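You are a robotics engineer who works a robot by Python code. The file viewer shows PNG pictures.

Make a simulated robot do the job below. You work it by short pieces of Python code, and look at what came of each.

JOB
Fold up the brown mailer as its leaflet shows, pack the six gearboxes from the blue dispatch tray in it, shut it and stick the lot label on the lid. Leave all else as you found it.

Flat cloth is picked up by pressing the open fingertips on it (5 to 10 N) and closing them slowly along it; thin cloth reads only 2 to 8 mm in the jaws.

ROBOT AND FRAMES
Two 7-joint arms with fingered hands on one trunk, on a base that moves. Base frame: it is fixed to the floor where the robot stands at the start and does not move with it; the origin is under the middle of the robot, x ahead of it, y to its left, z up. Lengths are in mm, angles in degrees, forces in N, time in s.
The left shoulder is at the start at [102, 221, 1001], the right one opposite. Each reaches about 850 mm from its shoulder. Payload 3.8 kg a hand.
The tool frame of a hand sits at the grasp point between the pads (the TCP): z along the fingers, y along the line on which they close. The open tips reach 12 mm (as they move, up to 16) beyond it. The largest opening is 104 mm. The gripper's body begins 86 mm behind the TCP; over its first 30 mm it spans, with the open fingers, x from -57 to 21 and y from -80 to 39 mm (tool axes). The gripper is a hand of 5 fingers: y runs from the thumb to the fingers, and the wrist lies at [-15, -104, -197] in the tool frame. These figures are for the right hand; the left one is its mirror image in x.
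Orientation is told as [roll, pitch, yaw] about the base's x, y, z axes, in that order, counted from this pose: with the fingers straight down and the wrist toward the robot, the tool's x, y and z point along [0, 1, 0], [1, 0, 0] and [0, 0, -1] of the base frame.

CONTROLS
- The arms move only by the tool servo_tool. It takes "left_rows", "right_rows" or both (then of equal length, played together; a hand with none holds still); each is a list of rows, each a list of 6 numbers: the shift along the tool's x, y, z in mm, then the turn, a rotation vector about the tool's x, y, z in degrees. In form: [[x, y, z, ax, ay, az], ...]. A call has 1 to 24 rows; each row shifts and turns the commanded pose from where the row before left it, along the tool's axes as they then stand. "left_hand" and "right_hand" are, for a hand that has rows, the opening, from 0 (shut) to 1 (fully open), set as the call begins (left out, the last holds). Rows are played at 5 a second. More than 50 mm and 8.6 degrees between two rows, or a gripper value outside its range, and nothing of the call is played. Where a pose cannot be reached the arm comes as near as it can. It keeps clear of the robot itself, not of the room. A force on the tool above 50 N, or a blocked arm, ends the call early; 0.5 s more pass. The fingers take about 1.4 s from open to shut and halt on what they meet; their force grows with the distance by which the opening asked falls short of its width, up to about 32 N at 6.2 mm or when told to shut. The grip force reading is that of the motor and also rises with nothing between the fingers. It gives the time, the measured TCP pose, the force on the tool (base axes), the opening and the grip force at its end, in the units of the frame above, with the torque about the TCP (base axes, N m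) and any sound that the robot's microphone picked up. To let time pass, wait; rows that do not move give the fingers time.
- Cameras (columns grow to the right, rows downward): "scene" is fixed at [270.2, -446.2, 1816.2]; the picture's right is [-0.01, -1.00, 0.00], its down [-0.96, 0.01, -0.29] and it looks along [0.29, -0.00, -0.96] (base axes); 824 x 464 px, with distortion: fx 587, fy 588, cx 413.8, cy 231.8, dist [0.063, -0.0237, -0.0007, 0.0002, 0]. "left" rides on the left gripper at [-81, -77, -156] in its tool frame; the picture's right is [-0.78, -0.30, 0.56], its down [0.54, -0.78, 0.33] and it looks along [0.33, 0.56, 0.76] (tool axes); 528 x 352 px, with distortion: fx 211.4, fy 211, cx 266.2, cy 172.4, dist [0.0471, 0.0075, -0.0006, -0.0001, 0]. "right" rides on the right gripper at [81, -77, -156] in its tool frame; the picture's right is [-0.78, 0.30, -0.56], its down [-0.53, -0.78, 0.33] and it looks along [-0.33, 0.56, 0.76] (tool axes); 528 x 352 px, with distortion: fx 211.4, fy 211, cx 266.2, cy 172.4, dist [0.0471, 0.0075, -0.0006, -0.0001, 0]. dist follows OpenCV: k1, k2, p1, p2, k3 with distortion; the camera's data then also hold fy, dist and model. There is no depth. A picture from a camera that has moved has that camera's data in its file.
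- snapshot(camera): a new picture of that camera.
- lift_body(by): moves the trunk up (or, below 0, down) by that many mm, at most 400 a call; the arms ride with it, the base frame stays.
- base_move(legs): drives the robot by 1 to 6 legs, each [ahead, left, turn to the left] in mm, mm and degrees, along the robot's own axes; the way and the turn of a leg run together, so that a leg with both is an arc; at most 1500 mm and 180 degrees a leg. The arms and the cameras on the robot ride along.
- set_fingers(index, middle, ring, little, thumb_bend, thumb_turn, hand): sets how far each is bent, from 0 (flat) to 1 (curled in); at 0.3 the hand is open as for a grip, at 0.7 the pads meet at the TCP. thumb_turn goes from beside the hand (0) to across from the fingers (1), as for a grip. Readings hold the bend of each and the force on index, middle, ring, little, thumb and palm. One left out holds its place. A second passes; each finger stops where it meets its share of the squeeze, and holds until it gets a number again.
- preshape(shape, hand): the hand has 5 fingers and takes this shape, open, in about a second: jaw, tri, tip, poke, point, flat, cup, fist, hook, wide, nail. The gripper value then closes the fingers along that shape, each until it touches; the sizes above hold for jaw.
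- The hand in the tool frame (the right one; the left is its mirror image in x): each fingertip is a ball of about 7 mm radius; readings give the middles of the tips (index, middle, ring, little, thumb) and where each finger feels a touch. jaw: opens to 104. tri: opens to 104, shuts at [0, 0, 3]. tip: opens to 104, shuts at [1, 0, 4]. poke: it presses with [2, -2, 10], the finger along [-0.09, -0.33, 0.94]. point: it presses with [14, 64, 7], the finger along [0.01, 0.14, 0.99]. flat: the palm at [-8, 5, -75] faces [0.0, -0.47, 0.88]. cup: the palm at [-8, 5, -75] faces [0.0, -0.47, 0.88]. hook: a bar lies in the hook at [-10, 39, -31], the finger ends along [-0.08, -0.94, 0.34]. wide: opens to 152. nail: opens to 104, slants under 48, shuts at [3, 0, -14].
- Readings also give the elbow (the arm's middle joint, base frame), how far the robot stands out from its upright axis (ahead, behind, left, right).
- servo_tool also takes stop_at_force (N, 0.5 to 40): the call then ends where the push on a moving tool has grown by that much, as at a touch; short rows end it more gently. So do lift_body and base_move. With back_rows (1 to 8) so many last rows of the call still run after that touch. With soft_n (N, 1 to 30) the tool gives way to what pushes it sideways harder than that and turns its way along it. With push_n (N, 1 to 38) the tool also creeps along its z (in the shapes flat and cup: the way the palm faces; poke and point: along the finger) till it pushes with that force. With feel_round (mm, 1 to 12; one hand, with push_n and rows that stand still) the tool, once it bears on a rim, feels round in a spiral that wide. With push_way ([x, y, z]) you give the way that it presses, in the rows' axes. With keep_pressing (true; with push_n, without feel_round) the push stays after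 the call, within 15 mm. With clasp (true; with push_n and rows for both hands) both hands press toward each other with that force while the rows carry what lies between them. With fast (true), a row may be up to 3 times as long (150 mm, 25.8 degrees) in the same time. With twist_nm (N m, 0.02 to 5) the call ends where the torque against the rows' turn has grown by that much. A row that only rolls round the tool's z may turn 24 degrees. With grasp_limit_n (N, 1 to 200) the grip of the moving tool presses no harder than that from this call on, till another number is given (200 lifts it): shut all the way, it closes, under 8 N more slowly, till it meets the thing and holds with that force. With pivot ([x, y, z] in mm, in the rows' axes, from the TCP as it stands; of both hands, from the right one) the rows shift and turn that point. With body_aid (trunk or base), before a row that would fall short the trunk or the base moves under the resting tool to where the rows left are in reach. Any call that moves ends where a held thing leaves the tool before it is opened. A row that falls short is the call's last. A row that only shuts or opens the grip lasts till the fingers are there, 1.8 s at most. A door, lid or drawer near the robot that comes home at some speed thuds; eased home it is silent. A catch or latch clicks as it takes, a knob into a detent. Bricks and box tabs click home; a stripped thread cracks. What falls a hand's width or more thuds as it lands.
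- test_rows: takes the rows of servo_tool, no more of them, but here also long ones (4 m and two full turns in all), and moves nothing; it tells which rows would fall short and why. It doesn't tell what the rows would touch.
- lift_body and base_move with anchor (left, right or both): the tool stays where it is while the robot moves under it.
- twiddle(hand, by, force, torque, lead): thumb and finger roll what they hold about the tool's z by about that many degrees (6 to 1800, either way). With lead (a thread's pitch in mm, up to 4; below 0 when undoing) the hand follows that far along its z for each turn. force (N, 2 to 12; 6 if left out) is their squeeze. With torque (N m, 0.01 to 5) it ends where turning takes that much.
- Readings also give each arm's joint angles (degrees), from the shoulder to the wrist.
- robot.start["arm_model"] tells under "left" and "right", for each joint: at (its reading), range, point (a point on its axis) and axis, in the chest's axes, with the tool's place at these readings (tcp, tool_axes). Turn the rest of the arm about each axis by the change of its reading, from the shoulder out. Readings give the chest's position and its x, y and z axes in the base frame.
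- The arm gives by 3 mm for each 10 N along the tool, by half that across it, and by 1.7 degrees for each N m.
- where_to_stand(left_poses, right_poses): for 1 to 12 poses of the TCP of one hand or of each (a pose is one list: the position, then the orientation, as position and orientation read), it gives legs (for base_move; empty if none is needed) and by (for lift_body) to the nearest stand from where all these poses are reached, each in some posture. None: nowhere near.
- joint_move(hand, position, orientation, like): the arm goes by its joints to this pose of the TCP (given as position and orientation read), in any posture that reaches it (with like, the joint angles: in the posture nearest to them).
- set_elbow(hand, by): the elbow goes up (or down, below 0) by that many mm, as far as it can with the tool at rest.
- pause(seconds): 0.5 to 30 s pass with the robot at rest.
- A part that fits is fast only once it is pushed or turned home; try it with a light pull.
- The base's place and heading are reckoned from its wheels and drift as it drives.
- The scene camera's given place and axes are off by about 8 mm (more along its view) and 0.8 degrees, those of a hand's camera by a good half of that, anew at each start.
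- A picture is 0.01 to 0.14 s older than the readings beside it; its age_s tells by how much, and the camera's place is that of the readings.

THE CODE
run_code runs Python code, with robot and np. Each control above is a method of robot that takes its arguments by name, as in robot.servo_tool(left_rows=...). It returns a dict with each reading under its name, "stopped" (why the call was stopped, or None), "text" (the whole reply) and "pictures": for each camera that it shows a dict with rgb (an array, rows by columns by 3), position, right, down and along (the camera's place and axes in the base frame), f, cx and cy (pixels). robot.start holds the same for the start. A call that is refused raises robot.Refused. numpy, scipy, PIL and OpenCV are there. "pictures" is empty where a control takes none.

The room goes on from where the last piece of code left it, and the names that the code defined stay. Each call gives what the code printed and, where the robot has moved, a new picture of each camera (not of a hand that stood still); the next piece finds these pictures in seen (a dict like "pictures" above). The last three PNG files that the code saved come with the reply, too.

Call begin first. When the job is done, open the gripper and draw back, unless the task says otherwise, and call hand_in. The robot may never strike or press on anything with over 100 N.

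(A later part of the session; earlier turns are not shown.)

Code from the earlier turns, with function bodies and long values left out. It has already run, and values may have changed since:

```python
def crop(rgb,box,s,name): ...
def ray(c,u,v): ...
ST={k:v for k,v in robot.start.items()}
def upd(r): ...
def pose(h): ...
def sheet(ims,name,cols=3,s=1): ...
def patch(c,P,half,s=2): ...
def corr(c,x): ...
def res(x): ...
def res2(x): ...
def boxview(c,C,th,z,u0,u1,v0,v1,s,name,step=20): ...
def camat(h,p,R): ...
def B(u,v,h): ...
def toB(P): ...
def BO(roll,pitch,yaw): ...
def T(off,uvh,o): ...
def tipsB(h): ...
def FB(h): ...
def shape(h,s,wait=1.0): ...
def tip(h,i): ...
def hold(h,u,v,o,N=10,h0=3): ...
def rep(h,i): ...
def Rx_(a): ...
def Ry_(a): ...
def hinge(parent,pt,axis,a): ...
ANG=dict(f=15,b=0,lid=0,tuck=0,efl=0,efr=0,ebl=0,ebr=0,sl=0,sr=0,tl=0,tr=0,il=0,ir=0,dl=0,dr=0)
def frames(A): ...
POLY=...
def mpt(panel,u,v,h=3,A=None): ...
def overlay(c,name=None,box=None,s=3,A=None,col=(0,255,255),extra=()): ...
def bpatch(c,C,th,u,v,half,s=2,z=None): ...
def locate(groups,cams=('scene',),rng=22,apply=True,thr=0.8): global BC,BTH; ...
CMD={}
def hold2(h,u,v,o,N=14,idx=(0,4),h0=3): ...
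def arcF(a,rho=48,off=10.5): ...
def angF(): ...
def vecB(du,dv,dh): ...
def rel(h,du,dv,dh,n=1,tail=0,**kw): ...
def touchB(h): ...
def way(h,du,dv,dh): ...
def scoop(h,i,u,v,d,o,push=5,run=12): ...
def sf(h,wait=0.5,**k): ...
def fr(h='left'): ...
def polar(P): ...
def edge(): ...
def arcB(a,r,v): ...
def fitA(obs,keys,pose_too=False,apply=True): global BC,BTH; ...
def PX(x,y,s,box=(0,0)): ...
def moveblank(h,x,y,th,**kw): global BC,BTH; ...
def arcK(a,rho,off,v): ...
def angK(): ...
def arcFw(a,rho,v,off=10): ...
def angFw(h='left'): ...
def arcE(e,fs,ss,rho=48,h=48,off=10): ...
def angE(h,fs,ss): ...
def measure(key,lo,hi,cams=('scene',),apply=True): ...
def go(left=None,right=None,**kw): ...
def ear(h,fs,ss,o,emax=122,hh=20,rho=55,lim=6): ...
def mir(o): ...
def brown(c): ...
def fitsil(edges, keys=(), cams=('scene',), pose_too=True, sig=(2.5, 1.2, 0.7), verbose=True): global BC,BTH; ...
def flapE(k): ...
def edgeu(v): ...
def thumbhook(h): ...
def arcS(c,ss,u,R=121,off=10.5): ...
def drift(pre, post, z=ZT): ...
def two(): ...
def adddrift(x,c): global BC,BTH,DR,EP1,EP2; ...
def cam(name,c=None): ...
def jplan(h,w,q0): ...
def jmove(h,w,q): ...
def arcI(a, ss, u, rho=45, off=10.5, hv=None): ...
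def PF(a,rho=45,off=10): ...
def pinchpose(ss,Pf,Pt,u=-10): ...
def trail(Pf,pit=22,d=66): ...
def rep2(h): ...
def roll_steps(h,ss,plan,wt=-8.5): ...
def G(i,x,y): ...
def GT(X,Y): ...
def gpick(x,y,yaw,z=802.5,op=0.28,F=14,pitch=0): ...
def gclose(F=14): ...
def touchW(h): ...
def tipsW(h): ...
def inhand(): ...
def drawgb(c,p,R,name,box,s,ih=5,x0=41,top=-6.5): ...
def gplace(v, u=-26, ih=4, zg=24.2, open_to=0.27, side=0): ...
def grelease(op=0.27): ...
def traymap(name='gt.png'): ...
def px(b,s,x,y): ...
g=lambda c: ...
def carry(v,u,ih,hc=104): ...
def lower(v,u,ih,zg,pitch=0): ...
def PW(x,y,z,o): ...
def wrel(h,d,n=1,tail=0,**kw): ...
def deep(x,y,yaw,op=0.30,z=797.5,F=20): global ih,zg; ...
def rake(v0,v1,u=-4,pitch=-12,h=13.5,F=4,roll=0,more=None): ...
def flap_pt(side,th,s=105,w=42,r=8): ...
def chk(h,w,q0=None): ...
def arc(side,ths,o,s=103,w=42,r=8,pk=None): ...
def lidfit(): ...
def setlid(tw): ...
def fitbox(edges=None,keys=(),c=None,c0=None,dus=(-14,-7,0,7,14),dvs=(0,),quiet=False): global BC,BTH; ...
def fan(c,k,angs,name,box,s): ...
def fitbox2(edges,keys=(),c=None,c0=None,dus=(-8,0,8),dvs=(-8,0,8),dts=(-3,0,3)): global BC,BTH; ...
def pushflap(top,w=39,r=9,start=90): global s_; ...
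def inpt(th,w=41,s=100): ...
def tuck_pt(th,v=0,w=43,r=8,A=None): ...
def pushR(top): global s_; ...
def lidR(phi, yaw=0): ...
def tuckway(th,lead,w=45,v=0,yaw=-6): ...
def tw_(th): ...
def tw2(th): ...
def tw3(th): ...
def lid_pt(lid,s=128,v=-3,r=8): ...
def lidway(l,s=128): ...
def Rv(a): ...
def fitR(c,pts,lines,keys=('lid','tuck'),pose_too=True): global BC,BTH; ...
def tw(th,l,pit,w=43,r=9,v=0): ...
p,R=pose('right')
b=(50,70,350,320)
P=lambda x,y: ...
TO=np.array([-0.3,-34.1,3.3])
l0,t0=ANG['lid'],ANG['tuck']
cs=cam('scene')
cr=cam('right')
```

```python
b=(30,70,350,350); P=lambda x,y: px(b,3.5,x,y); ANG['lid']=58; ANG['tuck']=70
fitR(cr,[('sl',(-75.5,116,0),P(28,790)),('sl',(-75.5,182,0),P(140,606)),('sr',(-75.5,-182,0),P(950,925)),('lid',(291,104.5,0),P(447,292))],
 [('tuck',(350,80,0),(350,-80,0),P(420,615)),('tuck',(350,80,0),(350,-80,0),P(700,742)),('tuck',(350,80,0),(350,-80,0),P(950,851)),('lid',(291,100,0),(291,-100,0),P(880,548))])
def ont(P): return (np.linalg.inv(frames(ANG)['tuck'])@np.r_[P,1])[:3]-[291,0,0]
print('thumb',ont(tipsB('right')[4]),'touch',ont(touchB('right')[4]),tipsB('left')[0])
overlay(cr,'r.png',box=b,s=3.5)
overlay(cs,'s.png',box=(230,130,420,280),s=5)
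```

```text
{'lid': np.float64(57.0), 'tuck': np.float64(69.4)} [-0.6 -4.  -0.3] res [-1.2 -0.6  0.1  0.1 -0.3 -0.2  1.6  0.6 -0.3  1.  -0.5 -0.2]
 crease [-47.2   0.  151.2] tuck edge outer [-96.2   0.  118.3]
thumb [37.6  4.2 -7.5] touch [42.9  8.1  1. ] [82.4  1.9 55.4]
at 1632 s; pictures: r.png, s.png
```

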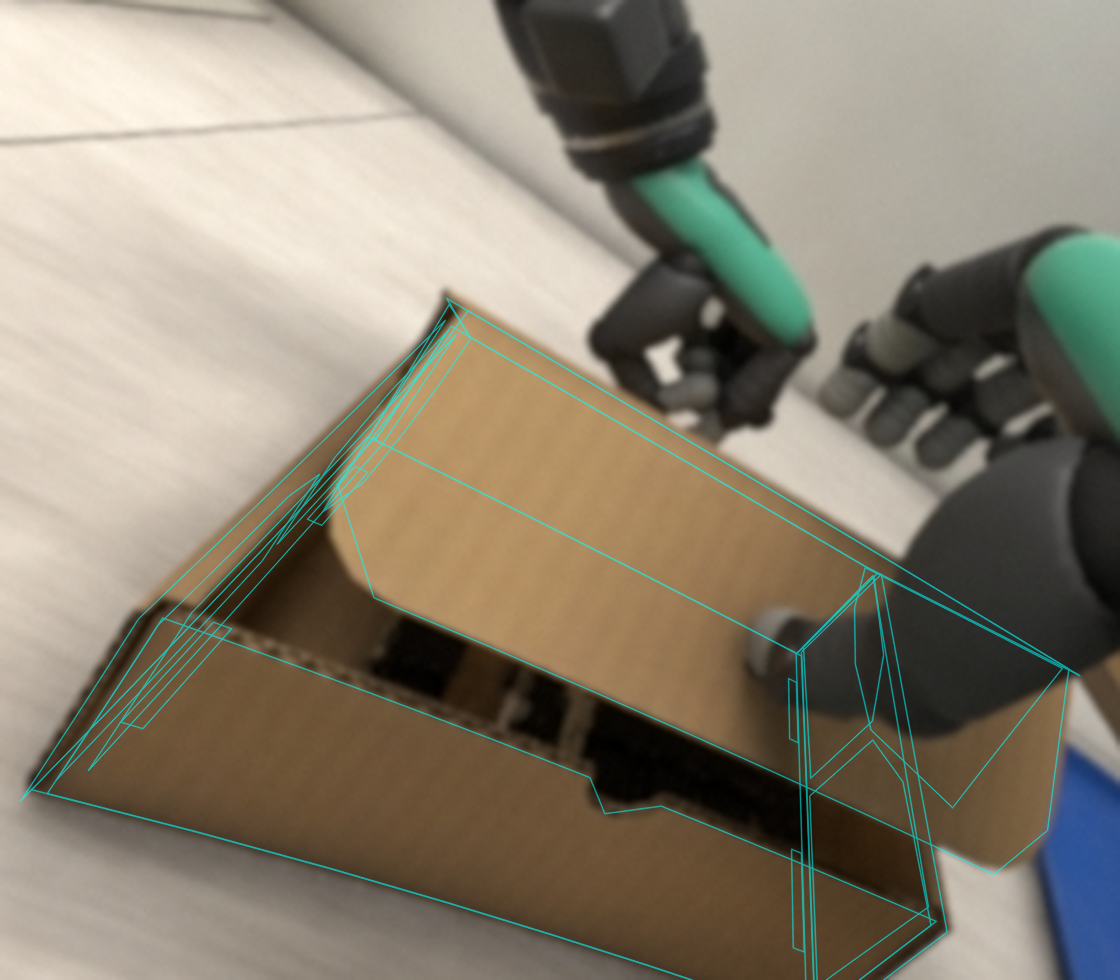

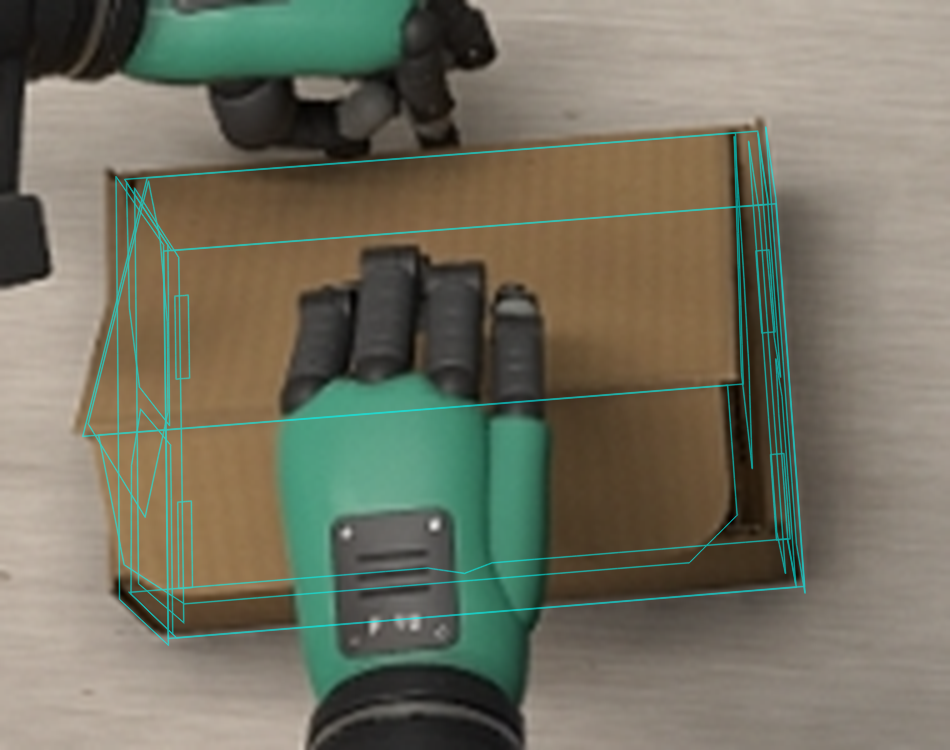

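```python
for l,th in ((57,73),(57,77),(57,81),(57,85),(57,89),(57,93)):
    go(right=tw(th,l,np.interp(th,[69,104],[-35,-45]),w=37.5,r=7.5,v=3.5),step=3,astep=2,tail=1,stop_at_force=12); print(round(l),round(th),end=''); rep2('right'); print('    ',touchB('right')[4],ST['right_fingertips'][4],ST['left_finger forces'],tipsB('left')[0])
cs=cam('scene'); cr=cam('right')
b=(20,70,350,352)
overlay(cr,'r.png',box=b,s=3.5,A={'tuck':93,'lid':57})
overlay(cs,'s.png',box=(230,130,420,280),s=5,A={'tuck':93,'lid':57})
```

```text
57 73  idx [-28.9  10.5 173.5] mid [-28.7  -6.8 174.3] th [-83.1   3.8 136.4] F [-2.3  0.7  1.1] ff [0.1, 0.0, 0.1, 0.1, 1.9, 0.0] w 51.5 oF [-0.8 -0.2  0.8]
     [-81.0, 8.8, 126.8] [-0.5, -32.9, 2.8] [0.2, 0.1, 0.0, 0.1, 0.2, 0.1] [82.4  1.9 55.3]
57 77  idx [-28.9   9.5 171.8] mid [-28.7  -7.8 172.5] th [-83.3   3.4 132.7] F [-2.8  0.2  1.2] ff [0.0, 0.0, 0.1, 0.0, 2.1, 0.0] w 51.5 oF [-0.  -0.6 -0.6]
     [-80.4, 8.0, 122.8] [0.0, -34.3, 3.0] [0.3, 0.0, 0.0, 0.0, 0.0, 0.0] [82.4  1.9 55.3]
57 81  idx [-28.4   9.6 170.3] mid [-28.2  -7.7 170.9] th [-82.1   4.  129.9] F [-1.6  0.3  1.2] ff [0.0, 0.1, 0.1, 0.0, 2.5, 0.1] w 52.2 oF [0.4 0.2 0.4]
     [-80.4, 7.6, 120.1] [0.5, -34.4, 3.1] [0.4, 0.0, 0.1, 0.0, 0.0, 0.0] [82.3  1.9 55.4]
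57 85  idx [-27.5  10.1 169.6] mid [-27.3  -7.2 170.3] th [-80.2   4.4 127.9] F [-3.3 -0.7  1.7] ff [0.0, 0.1, 0.0, 0.1, 2.9, 0.0] w 52.2 oF [ 1.4 -0.7 -0.2]
     [-78.5, 7.7, 117.5] [0.5, -34.4, 3.1] [0.8, 0.1, 0.0, 0.1, 0.0, 0.0] [82.4  1.9 55.4]
57 89  idx [-26.7   9.8 167.9] mid [-26.7  -7.5 168.6] th [-78.6   2.9 125. ] F [-2.3  1.1  2.1] ff [0.1, 0.0, 0.0, 0.1, 3.4, 0.0] w 51.8 oF [0.6 0.4 0.6]
     [-76.1, 6.7, 116.2] [-0.9, -34.5, 3.6] [1.2, 0.0, 0.0, 0.0, 0.1, 0.1] [82.5  1.9 55.4]
57 93  idx [-26.2  10.4 167.5] mid [-26.2  -6.9 168.3] th [-77.    3.4 123.4] F [-2.4  0.7  1.4] ff [0.0, 0.0, 0.1, 0.0, 3.4, 0.0] w 51.9 oF [1.3 0.1 0. ]
     [-73.9, 5.8, 115.7] [-0.9, -34.5, 3.6] [1.6, 0.0, 0.0, 0.0, 0.1, 0.0] [82.5  1.9 55.4]
at 1636 s; pictures: scene, right, r.png, s.png
```

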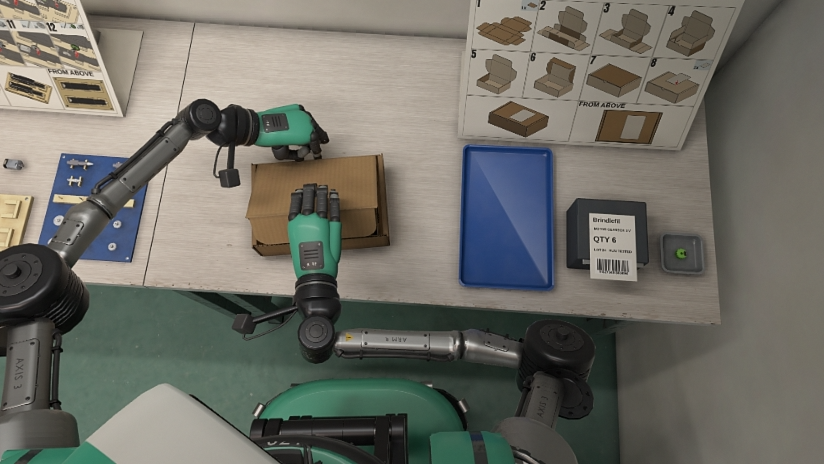

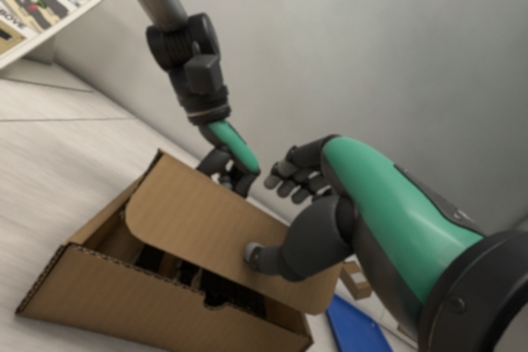

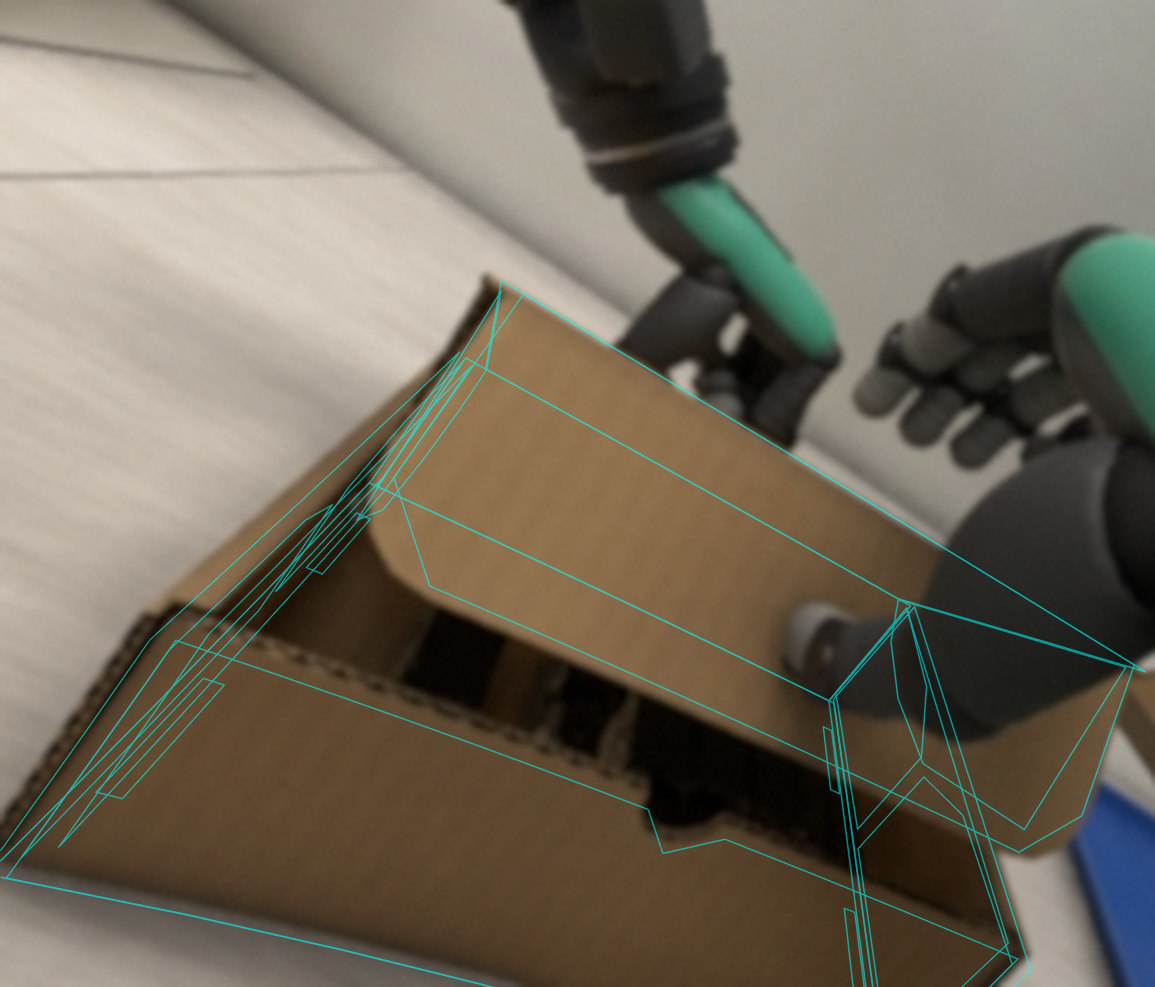

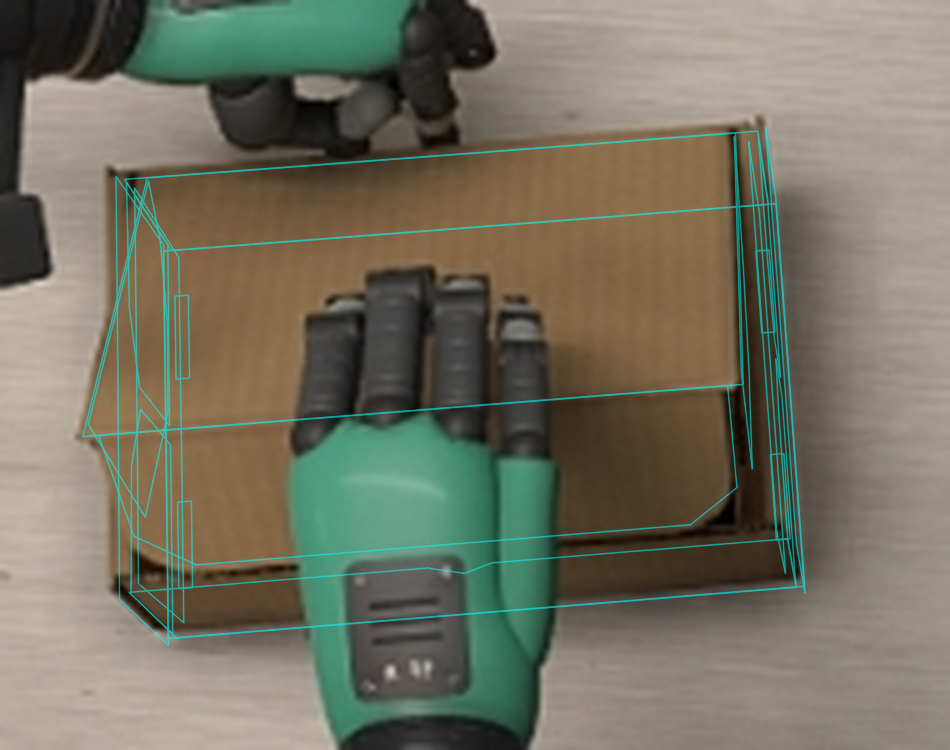

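```python
b=(0,120,350,352); crop(g(cr),b,3.5,'r0.png')
b=(20,70,350,352); P=lambda x,y: px(b,3.5,x,y); ANG['lid']=58; ANG['tuck']=88
fitR(cr,[('sl',(-75.5,116,0),(15.5,311)),('sl',(-75.5,182,0),P(146,611)),('sr',(-75.5,-182,0),P(1030,950)),('lid',(291,104.5,0),P(486,274))],
 [('tuck',(350,80,0),(350,-80,0),P(450,611)),('tuck',(350,80,0),(350,-80,0),P(750,742)),('tuck',(350,80,0),(350,-80,0),P(980,840)),('lid',(291,100,0),(291,-100,0),P(930,538)),('f',(-77,100,0),(-77,-100,0),P(300,915))])
print('thumb',ont(tipsB('right')[4]),'touch',ont(touchB('right')[4]),tipsB('left')[0])
overlay(cr,'r.png',box=(0,120,350,352),s=3.5)
print([p for k,p in POLY if k=='f'])
```

```text
{'lid': np.float64(58.4), 'tuck': np.float64(82.7)} [ 3.3  2.8 -0.4] res [-1.6  0.2  1.  -1.6 -2.8 -0.6  1.3  0.9  1.   0.6 -1.7 -1.3 -1.8]
 crease [-49.3   0.  148. ] tuck edge outer [-88.3   0.  103.7]
thumb [38.9  0.2 -6.7] touch [42.8  2.6  0.6] [79.  -0.1 55.4]
[[(-75.5, -113), (-140.5, -113), (-140.5, -11), (-130, 0), (-140.5, 11), (-140.5, 113), (-75.5, 113)]]
at 1636 s; pictures: r0.png, r.png
```

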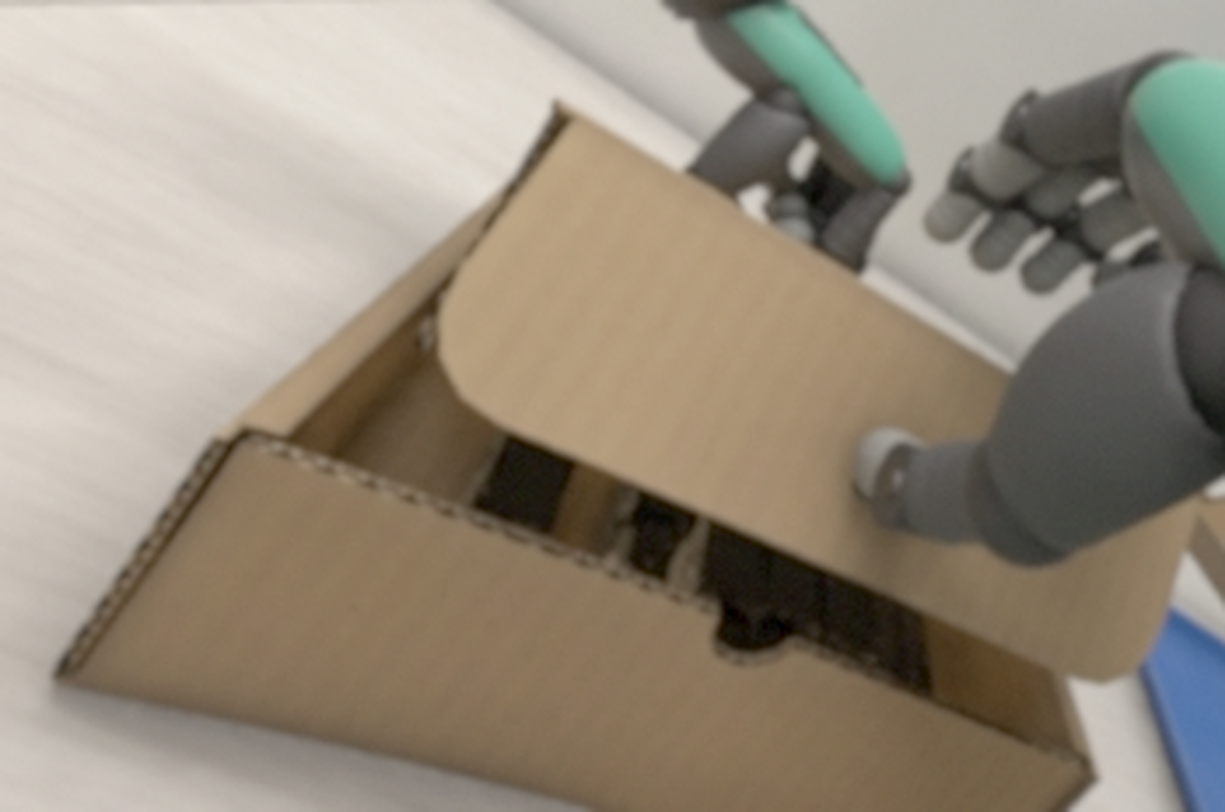

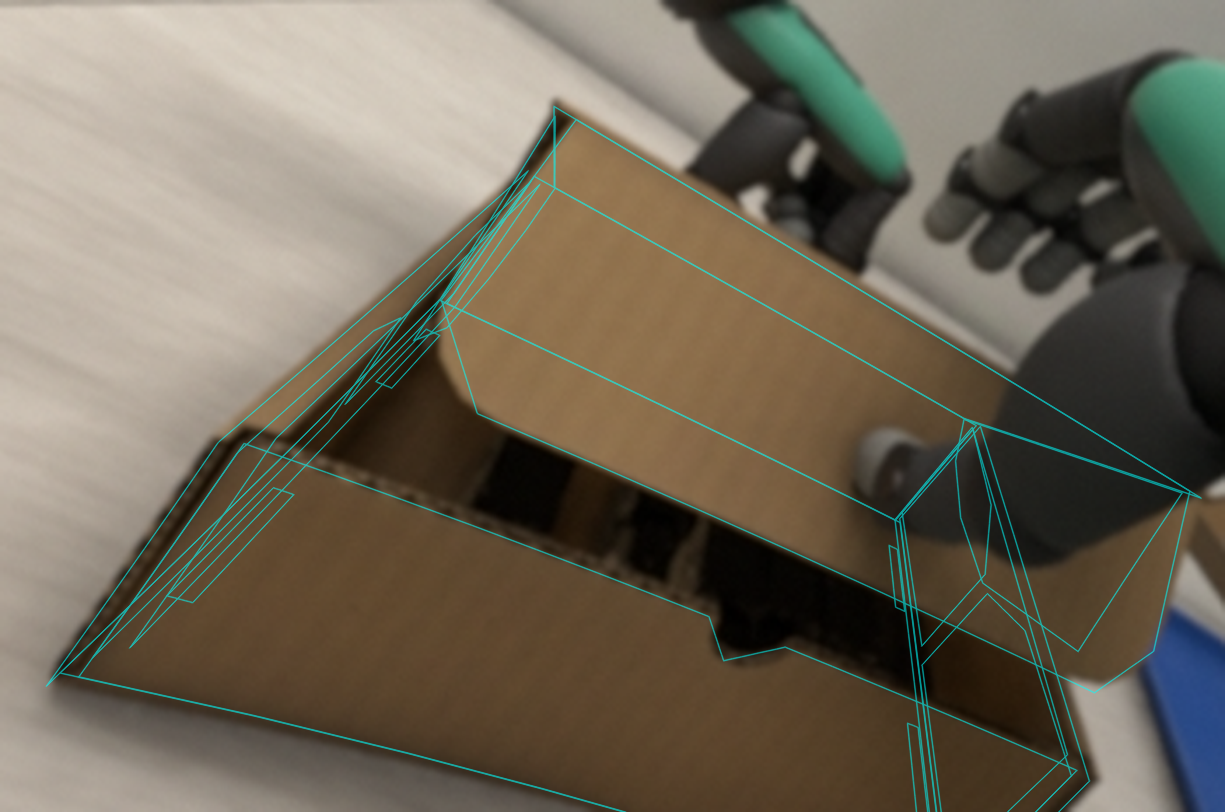

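```python
for l,th in ((58.5,87),(59,91),(59.5,95),(60,99),(61,102),(62,104)):
    go(right=tw(th,l,np.interp(th,[83,104],[-42,-45]),w=39,r=6.7,v=0),step=3,astep=2,tail=1,stop_at_force=12); print(round(l),round(th),end=''); rep2('right'); print('    ',touchB('right')[4],ST['right_fingertips'][4],ST['left_finger forces'],tipsB('left')[0])
cs=cam('scene'); cr=cam('right')
b=(0,120,350,352)
overlay(cr,'r.png',box=b,s=3.5,A={'tuck':104,'lid':62}); crop(g(cr),b,3.5,'r0.png')
overlay(cs,'s.png',box=(230,130,420,280),s=5,A={'tuck':104,'lid':62})
```

```text
58 87  idx [-30.9   7.8 164.5] mid [-30.8  -9.5 165.3] th [-81.2   0.7 119.9] F [-2.7  0.8  1.4] ff [0.0, 0.1, 0.0, 0.0, 3.2, 0.0] w 51.7 oF [ 1.5 -0.4  0.3]
     [-78.1, 3.3, 112.8] [-0.9, -34.5, 3.6] [1.9, 0.0, 0.1, 0.1, 0.1, 0.1] [78.4  0.2 56.2]
59 91  idx [-29.9   7.2 162. ] mid [-29.9 -10.1 162.8] th [-79.8   0.1 116.8] F [-4.1  1.   1.9] ff [0.0, 0.0, 0.1, 0.0, 4.0, 0.0] w 51.5 oF [ 2.7 -1.5 -0.1]
     [-74.8, 0.5, 110.8] [-0.9, -34.5, 3.6] [3.5, 0.0, 0.1, 0.0, 0.0, 0.0] [80.1  0.  58. ]
60 95  idx [-28.6   6.5 160. ] mid [-28.6 -10.8 160.7] th [-78.3  -0.3 114.5] F [-4.   0.4  2.2] ff [0.0, 0.0, 0.0, 0.0, 4.3, 0.0] w 52.1 oF [2.5 0.5 0.4]
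     [-73.4, -0.9, 110.4] [-0.9, -34.5, 3.6] [2.4, 0.0, 0.0, 0.0, 0.1, 0.0] [80.1  0.6 54.8]
60 99  idx [-26.3   6.6 157.5] mid [-26.3 -10.7 158.1] th [-75.3  -0.4 111.3] F [-4.7  0.9  1.9] ff [0.0, 0.0, 0.0, 0.1, 4.5, 0.0] w 52.1 oF [ 2.7 -0.3  0.2]
     [-69.7, 0.1, 108.6] [-0.9, -34.5, 3.6] [2.7, 0.1, 0.0, 0.0, 0.0, 0.0] [80.  -0.1 56.1]
61 102  idx [-27.1   6.3 153.5] mid [-27.1 -11.  154.2] th [-75.9  -0.7 107.1] F [-4.4  0.4  2. ] ff [0.0, 0.0, 0.1, 0.0, 4.5, 0.1] w 52.1 oF [3.1 0.4 0.5]
     [-70.1, -0.1, 106.5] [-0.9, -34.5, 3.6] [2.8, 0.1, 0.0, 0.0, 0.0, 0.0] [80.  -0.2 56.1]
62 104  idx [-26.6   6.3 150.2] mid [-26.6 -11.  150.9] th [-74.5  -0.2 105.4] F [-3.3  0.6  1.3] ff [0.0, 0.0, 0.0, 0.1, 3.4, 0.0] w 52.1 oF [ 2.2  0.8 -1. ]
     [-69.7, 0.1, 104.7] [-0.4, -32.8, 2.7] [2.5, 0.1, 0.0, 0.0, 0.1, 0.0] [80.1 -0.4 55.8]
at 1642 s; pictures: scene, right, r.png, r0.png, s.png
```

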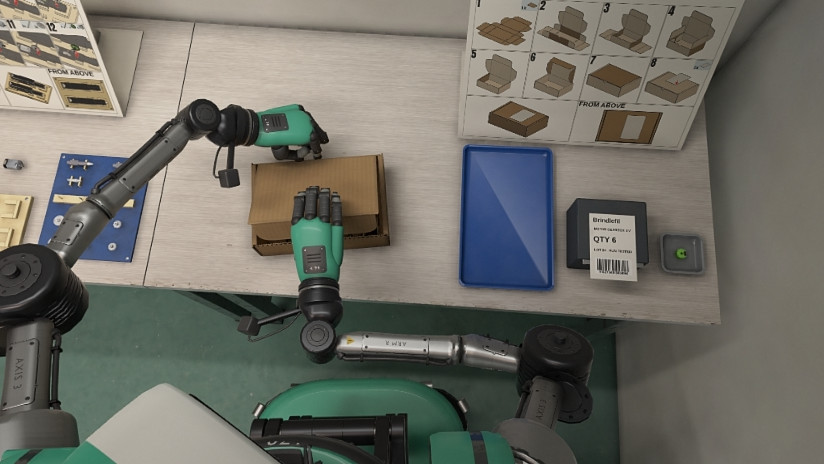

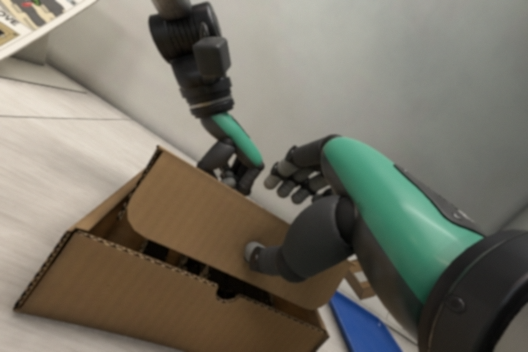

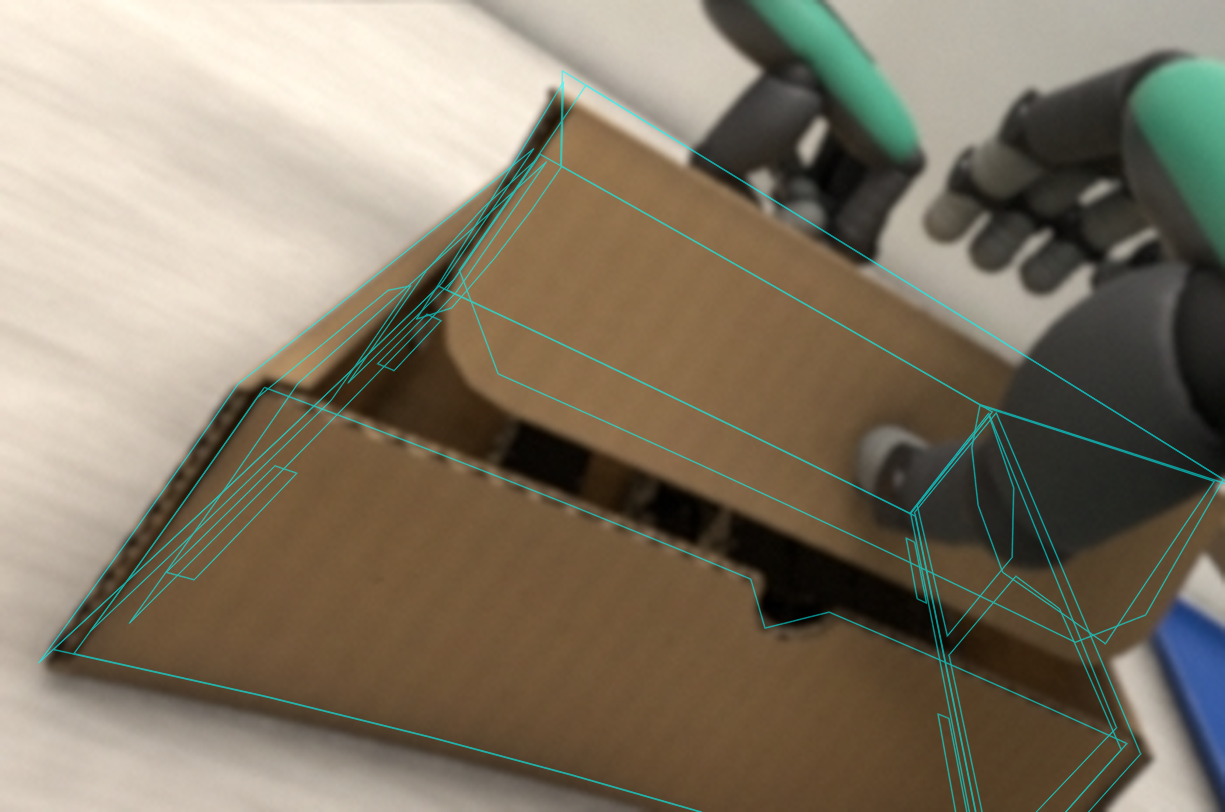

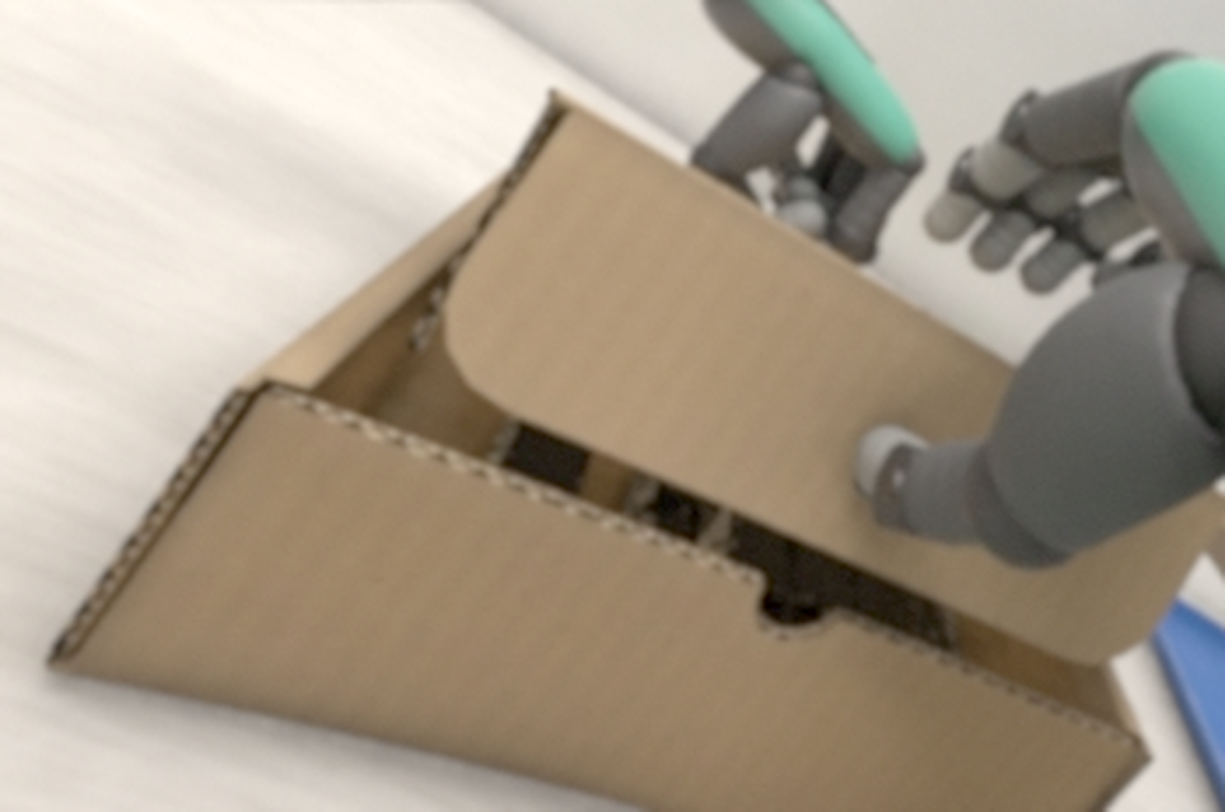

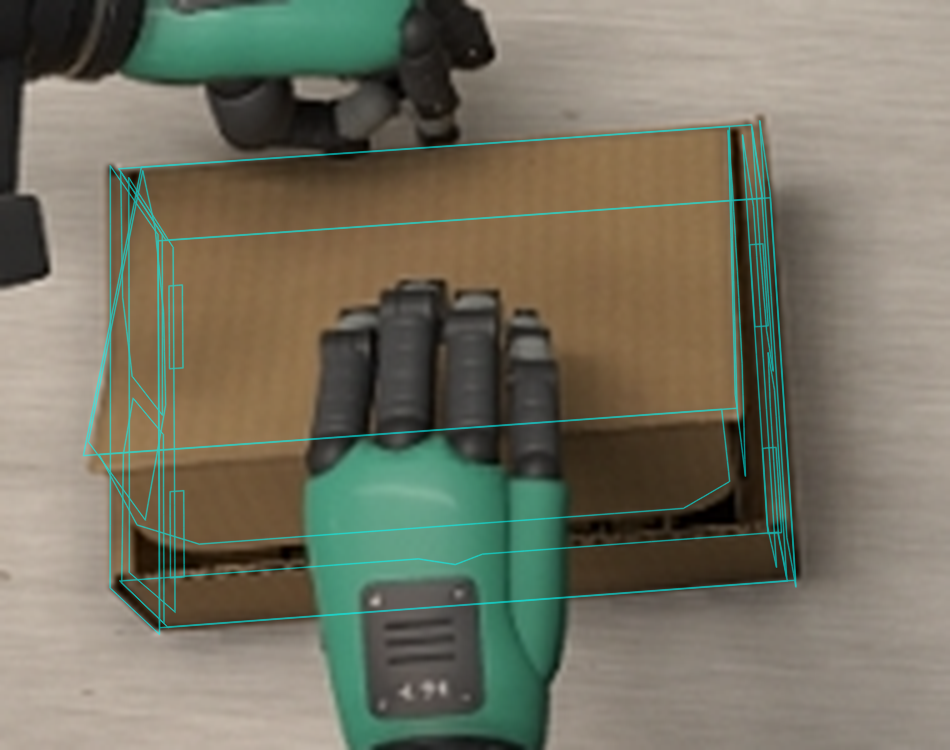

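```python
def edge2(obs):
    # line parallel to v through (u,h): each observation gives a plane
    A=[];bb=[]
    for c,p in obs:
        o,d=ray(c,*p); o2=toB(o); d2=toB(o+d)-o2; n=np.array([-d2[2],d2[0]]); n/=np.linalg.norm(n); A.append(n); bb.append(n@o2[[0,2]])
    x=np.linalg.lstsq(np.array(A),np.array(bb),rcond=None)[0]; return x.round(1),(np.array(A)@x-bb).round(1)
bs=(240,195,400,265); crop(g(cs),bs,8,'s0.png')
P=lambda x,y: px(b,3.5,x,y); S=lambda x,y: px((230,130),5,x,y)
print('tuck edge',edge2([(cr,P(520,421)),(cr,P(800,541)),(cr,P(1000,628)),(cs,S(250,548)),(cs,S(620,522))]))
print('wall top',edge2([(cr,P(400,440)),(cr,P(700,562)),(cr,P(1000,680)),(cs,S(250,568)),(cs,S(620,541))]))
print('crease',edge2([(cr,P(650,152)),(cr,P(980,345)),(cs,S(250,459)),(cs,S(620,429))]))
ANG['lid']=64; ANG['tuck']=100
fitR(cr,[('sl',(-75.5,116,0),P(50,661)),('sl',(-75.5,182,0),P(235,388)),('sr',(-75.5,-182,0),P(1152,757)),('lid',(291,104.5,0),P(551,91))],
 [('tuck',(350,80,0),(350,-80,0),P(520,421)),('tuck',(350,80,0),(350,-80,0),P(800,541)),('tuck',(350,80,0),(350,-80,0),P(1000,628)),('lid',(291,100,0),(291,-100,0),P(980,345))],pose_too=False)
print('thumb',ont(tipsB('right')[4]),'touch',ont(touchB('right')[4]))
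```

```text
tuck edge (array([-70.5,  76.8]), array([ 0.7,  0.2, -0.9, -0.2,  0.2]))
wall top (array([-74.1,  65.4]), array([ 0.4,  0.8, -1.2, -0.1,  0.1]))
crease (array([-57.7, 136.6]), array([ 0.6, -0.6,  0.5, -0.5]))
{'lid': np.float64(64.2), 'tuck': np.float64(103.4)} [] res [-2.  -3.9  1.  -4.4 -3.3 -3.1  0.2 -0.5  0.8  0.  -1.3 -0.7]
 crease [-56.8   0.  134.8] tuck edge outer [-71.9   0.   77.7]
thumb [32.7 -0.2 -8.9] touch [32.2  0.1 -4.1]
at 1642 s; pictures: s0.png
```

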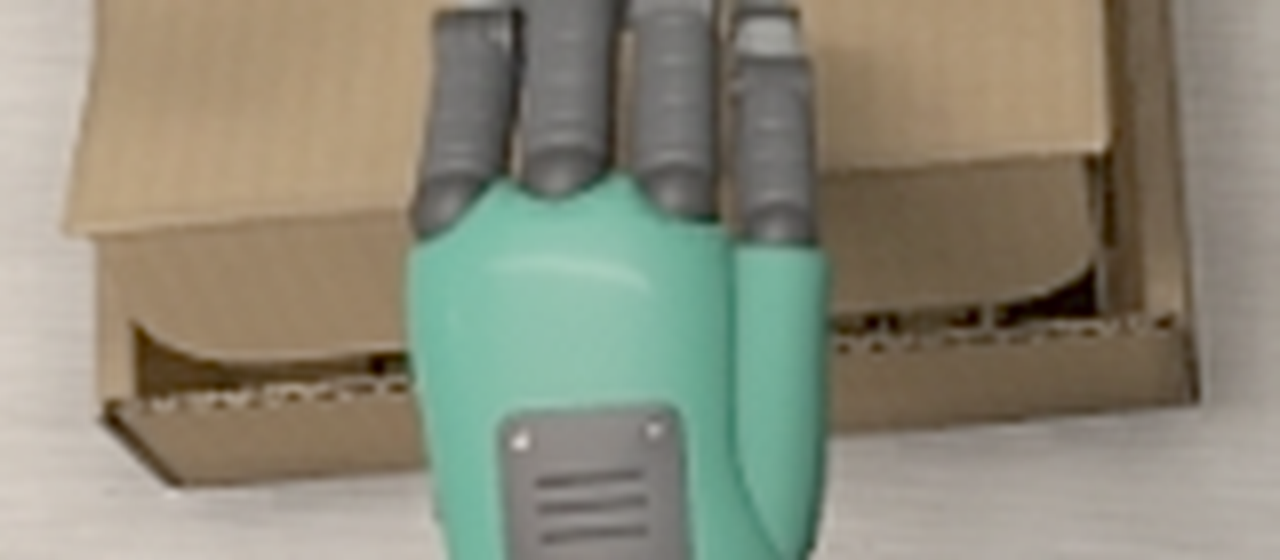

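```python
t0=toB(CMD['right'][0]+CMD['right'][1]@TO); print('cmd thumb',t0)
for du,dh in ((0.3,-4),(0,-8),(-0.5,-12),(-1.2,-16),(-2.2,-20)):
    go(right=T(TO,t0+[du,0,dh],(0,-45,0)),step=2.5,tail=1,stop_at_force=5); rep2('right'); print('    ',ST['stopped'],touchB('right')[4],ST['left_finger forces'],tipsB('left')[0])
    if ST['stopped']: break
cs=cam('scene'); cr=cam('right')
b=(0,120,350,352); crop(g(cr),b,3.5,'r0.png'); crop(g(cs),(240,185,400,265),8,'s0.png')
```

```text
cmd thumb [-72.1   0.  104.4]
  idx [-25.2   6.4 146.6] mid [-25.2 -10.9 147.3] th [-74.7   1.1 100.4] F [-3.7  0.3  1.7] ff [0.1, 0.1, 0.0, 0.0, 4.6, 0.0] w 52.8 oF [ 3.9 -1.7 -1.1]
     None [-68.3, 0.4, 98.7] [4.2, 0.1, 0.0, 0.0, 0.1, 0.0] [79.4  1.7 55.2]
  idx [-25.9   5.7 143.5] mid [-25.8 -11.6 144.2] th [-74.2  -0.7  98.3] F [-3.7 -0.3  1.5] ff [0.1, 0.0, 0.1, 0.0, 4.0, 0.0] w 51.8 oF [ 2.8  1.3 -0.2]
     None [-68.8, -1.2, 96.3] [2.5, 0.0, 0.0, 0.0, 0.1, 0.0] [80.4 -0.9 55.2]
  idx [-26.2   7.  139.8] mid [-26.1 -10.3 140.5] th [-74.4   1.4  94.6] F [-3.4 -0.4  1.6] ff [0.0, 0.0, 0.0, 0.0, 3.9, 0.0] w 52.0 oF [ 3.6 -0.   0.2]
     None [-69.1, 0.9, 94.3] [3.0, 0.0, 0.0, 0.1, 0.0, 0.1] [81.2 -0.4 55.2]
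  idx [-25.2   6.7 134. ] mid [-25.2 -10.6 134.7] th [-73.4   1.   88.8] F [-3.6 -0.1  1.9] ff [0.0, 0.0, 0.0, 0.0, 3.7, 0.0] w 52.1 oF [ 3.5 -0.   0.1]
     None [-68.0, 0.3, 87.5] [3.3, 0.0, 0.1, 0.1, 0.0, 0.0] [81.1 -0.3 55.1]
  idx [-28.    6.1 130.6] mid [-28.  -11.2 131.3] th [-76.1   0.1  84.5] F [-4.1 -0.8  1.6] ff [0.1, 0.1, 0.0, 0.1, 3.9, 0.0] w 52.8 oF [ 3.8 -0.2  0.1]
     None [-70.0, 1.3, 83.6] [4.0, 0.0, 0.0, 0.0, 0.0, 0.1] [80.6  0.  55.5]
at 1647 s; pictures: scene, right, r0.png, s0.png
```

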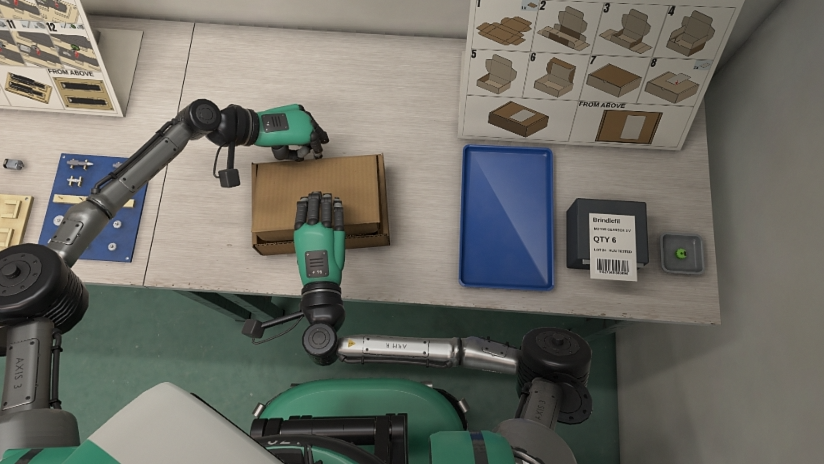

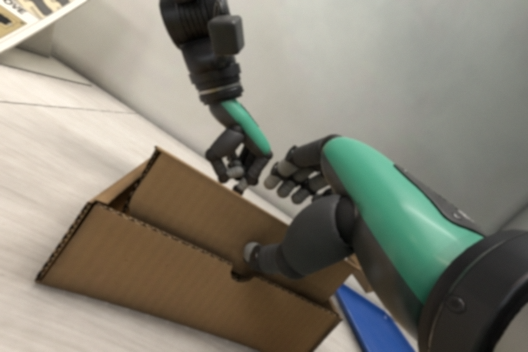

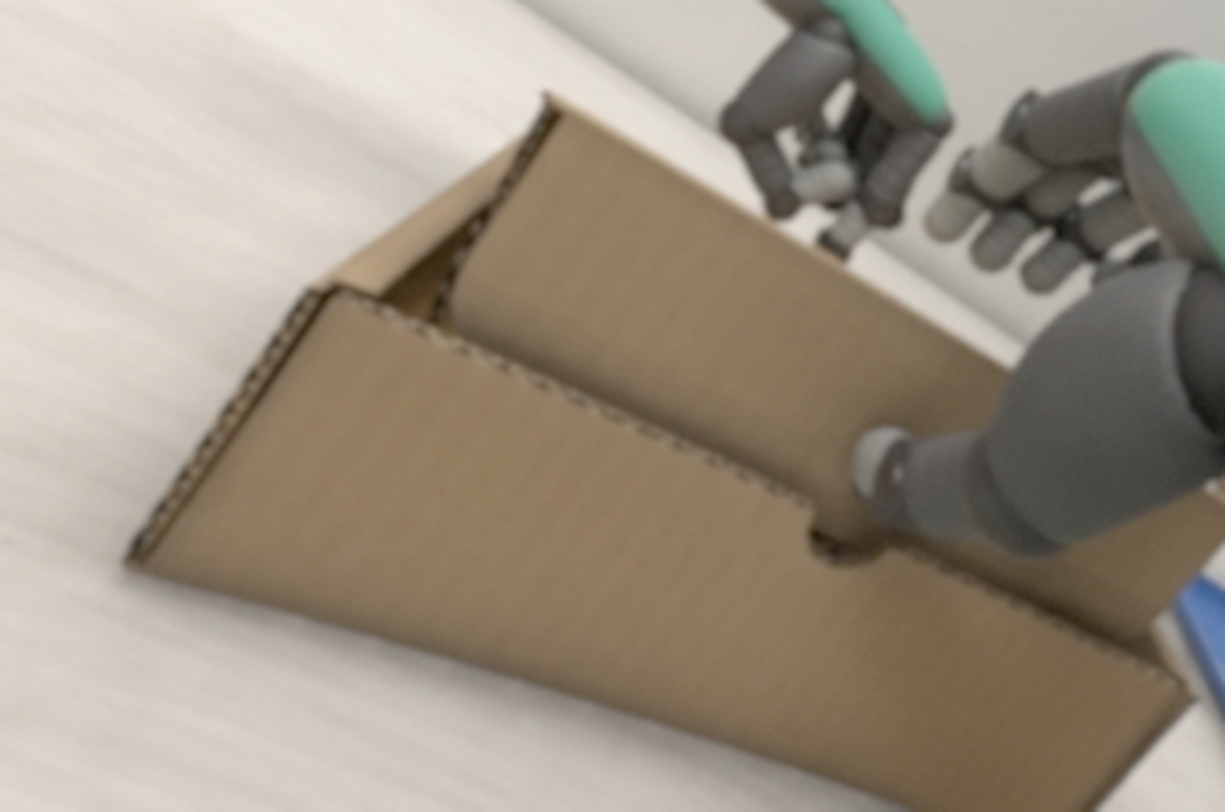

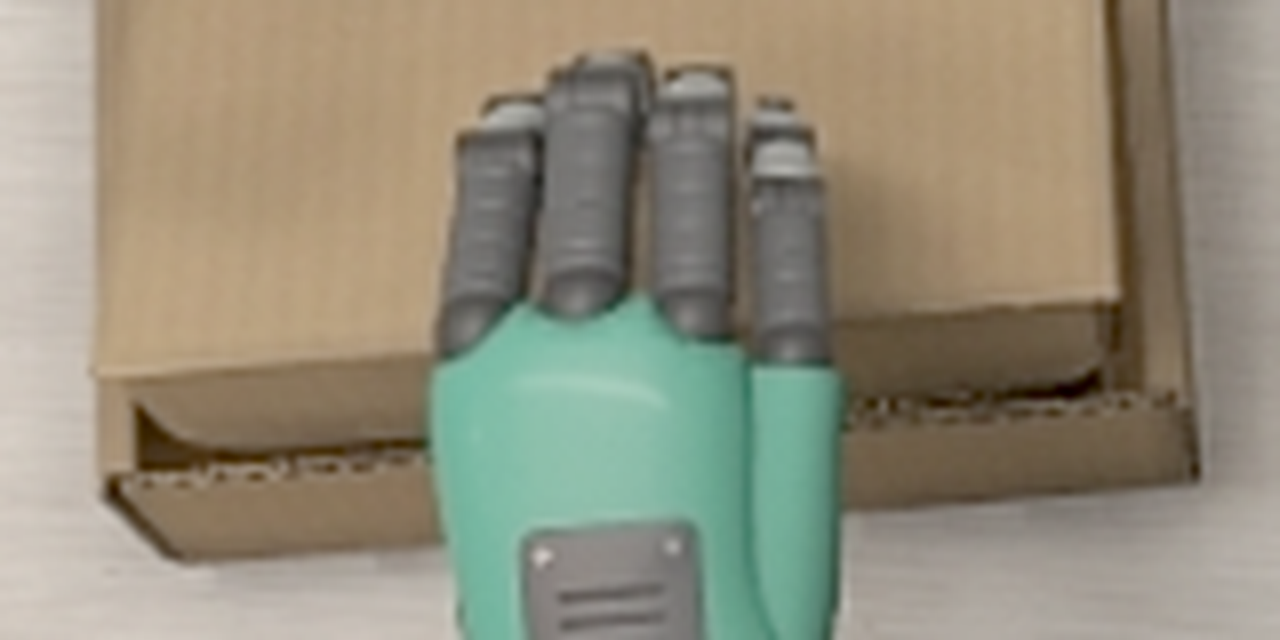

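```python
for du,dh in ((-3.5,-24),(-5,-27),(-8,-27),(-12,-26),(-17,-24)):
    go(right=T(TO,t0+[du,0,dh],(0,-45,0)),step=2.5,tail=1,stop_at_force=5); rep2('right'); print('    ',ST['stopped'],touchB('right')[4],ST['left_finger forces'],tipsB('left')[0])
    if ST['stopped']: break
cs=cam('scene'); cr=cam('right')
b=(0,120,350,352); crop(g(cr),b,3.5,'r0.png'); crop(g(cs),(240,145,400,265),7,'s0.png')
```

```text
idx [-29.4   7.  125.3] mid [-29.4 -10.3 126. ] th [-77.9   0.5  79.2] F [-5.6  0.9  2. ] ff [0.1, 0.1, 0.0, 0.0, 3.6, 0.0] w 52.1 oF [ 4.7 -1.3 -0.7]
     None [-72.4, 1.8, 78.7] [3.6, 0.0, 0.0, 0.2, 0.0, 0.1] [77.7  6.7 55.1]
  idx [-30.5   7.  122.1] mid [-30.5 -10.3 122.8] th [-79.    0.5  76. ] F [-2.1  0.9  1.2] ff [0.0, 0.1, 0.0, 0.0, 2.7, 0.0] w 52.1 oF [ 2.5 -0.  -0.4]
     None [-72.9, 0.7, 77.2] [3.1, 0.1, 0.0, 0.1, 0.1, 0.1] [78.5  7.2 56.1]
  idx [-33.1   7.3 123. ] mid [-33.1 -10.  123.7] th [-80.8   1.5  78.8] F [-3.3 -0.2  1.3] ff [0.0, 0.0, 0.0, 0.0, 2.3, 0.0] w 51.8 oF [ 2.7  0.3 -1.4]
     None [-75.0, 1.3, 78.4] [2.7, 0.0, 0.0, 0.0, 0.1, 0.1] [78.6  7.2 55.9]
  idx [-35.6   6.2 123.7] mid [-35.6 -11.1 124.4] th [-83.7   0.5  76.9] F [-1.2 -0.   0.7] ff [0.1, 0.0, 0.0, 0.1, 1.1, 0.0] w 51.7 oF [ 2.2 -0.6 -0.9]
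     None [-76.6, 0.5, 77.1] [2.0, 0.0, 0.0, 0.0, 0.0, 0.0] [76.5  7.7 55.6]
  idx [-42.3   6.5 126.1] mid [-42.3 -10.8 126.8] th [-90.5   0.5  79.7] F [ 0.2 -0.4  1.1] ff [0.0, 0.0, 0.0, 0.0, 0.1, 0.0] w 51.7 oF [ 0.6 -0.7  0.3]
     None [-83.1, 0.8, 79.3] [0.9, 0.1, 0.0, 0.1, 0.1, 0.1] [76.3  7.6 56.7]
at 1652 s; pictures: scene, right, r0.png, s0.png
```

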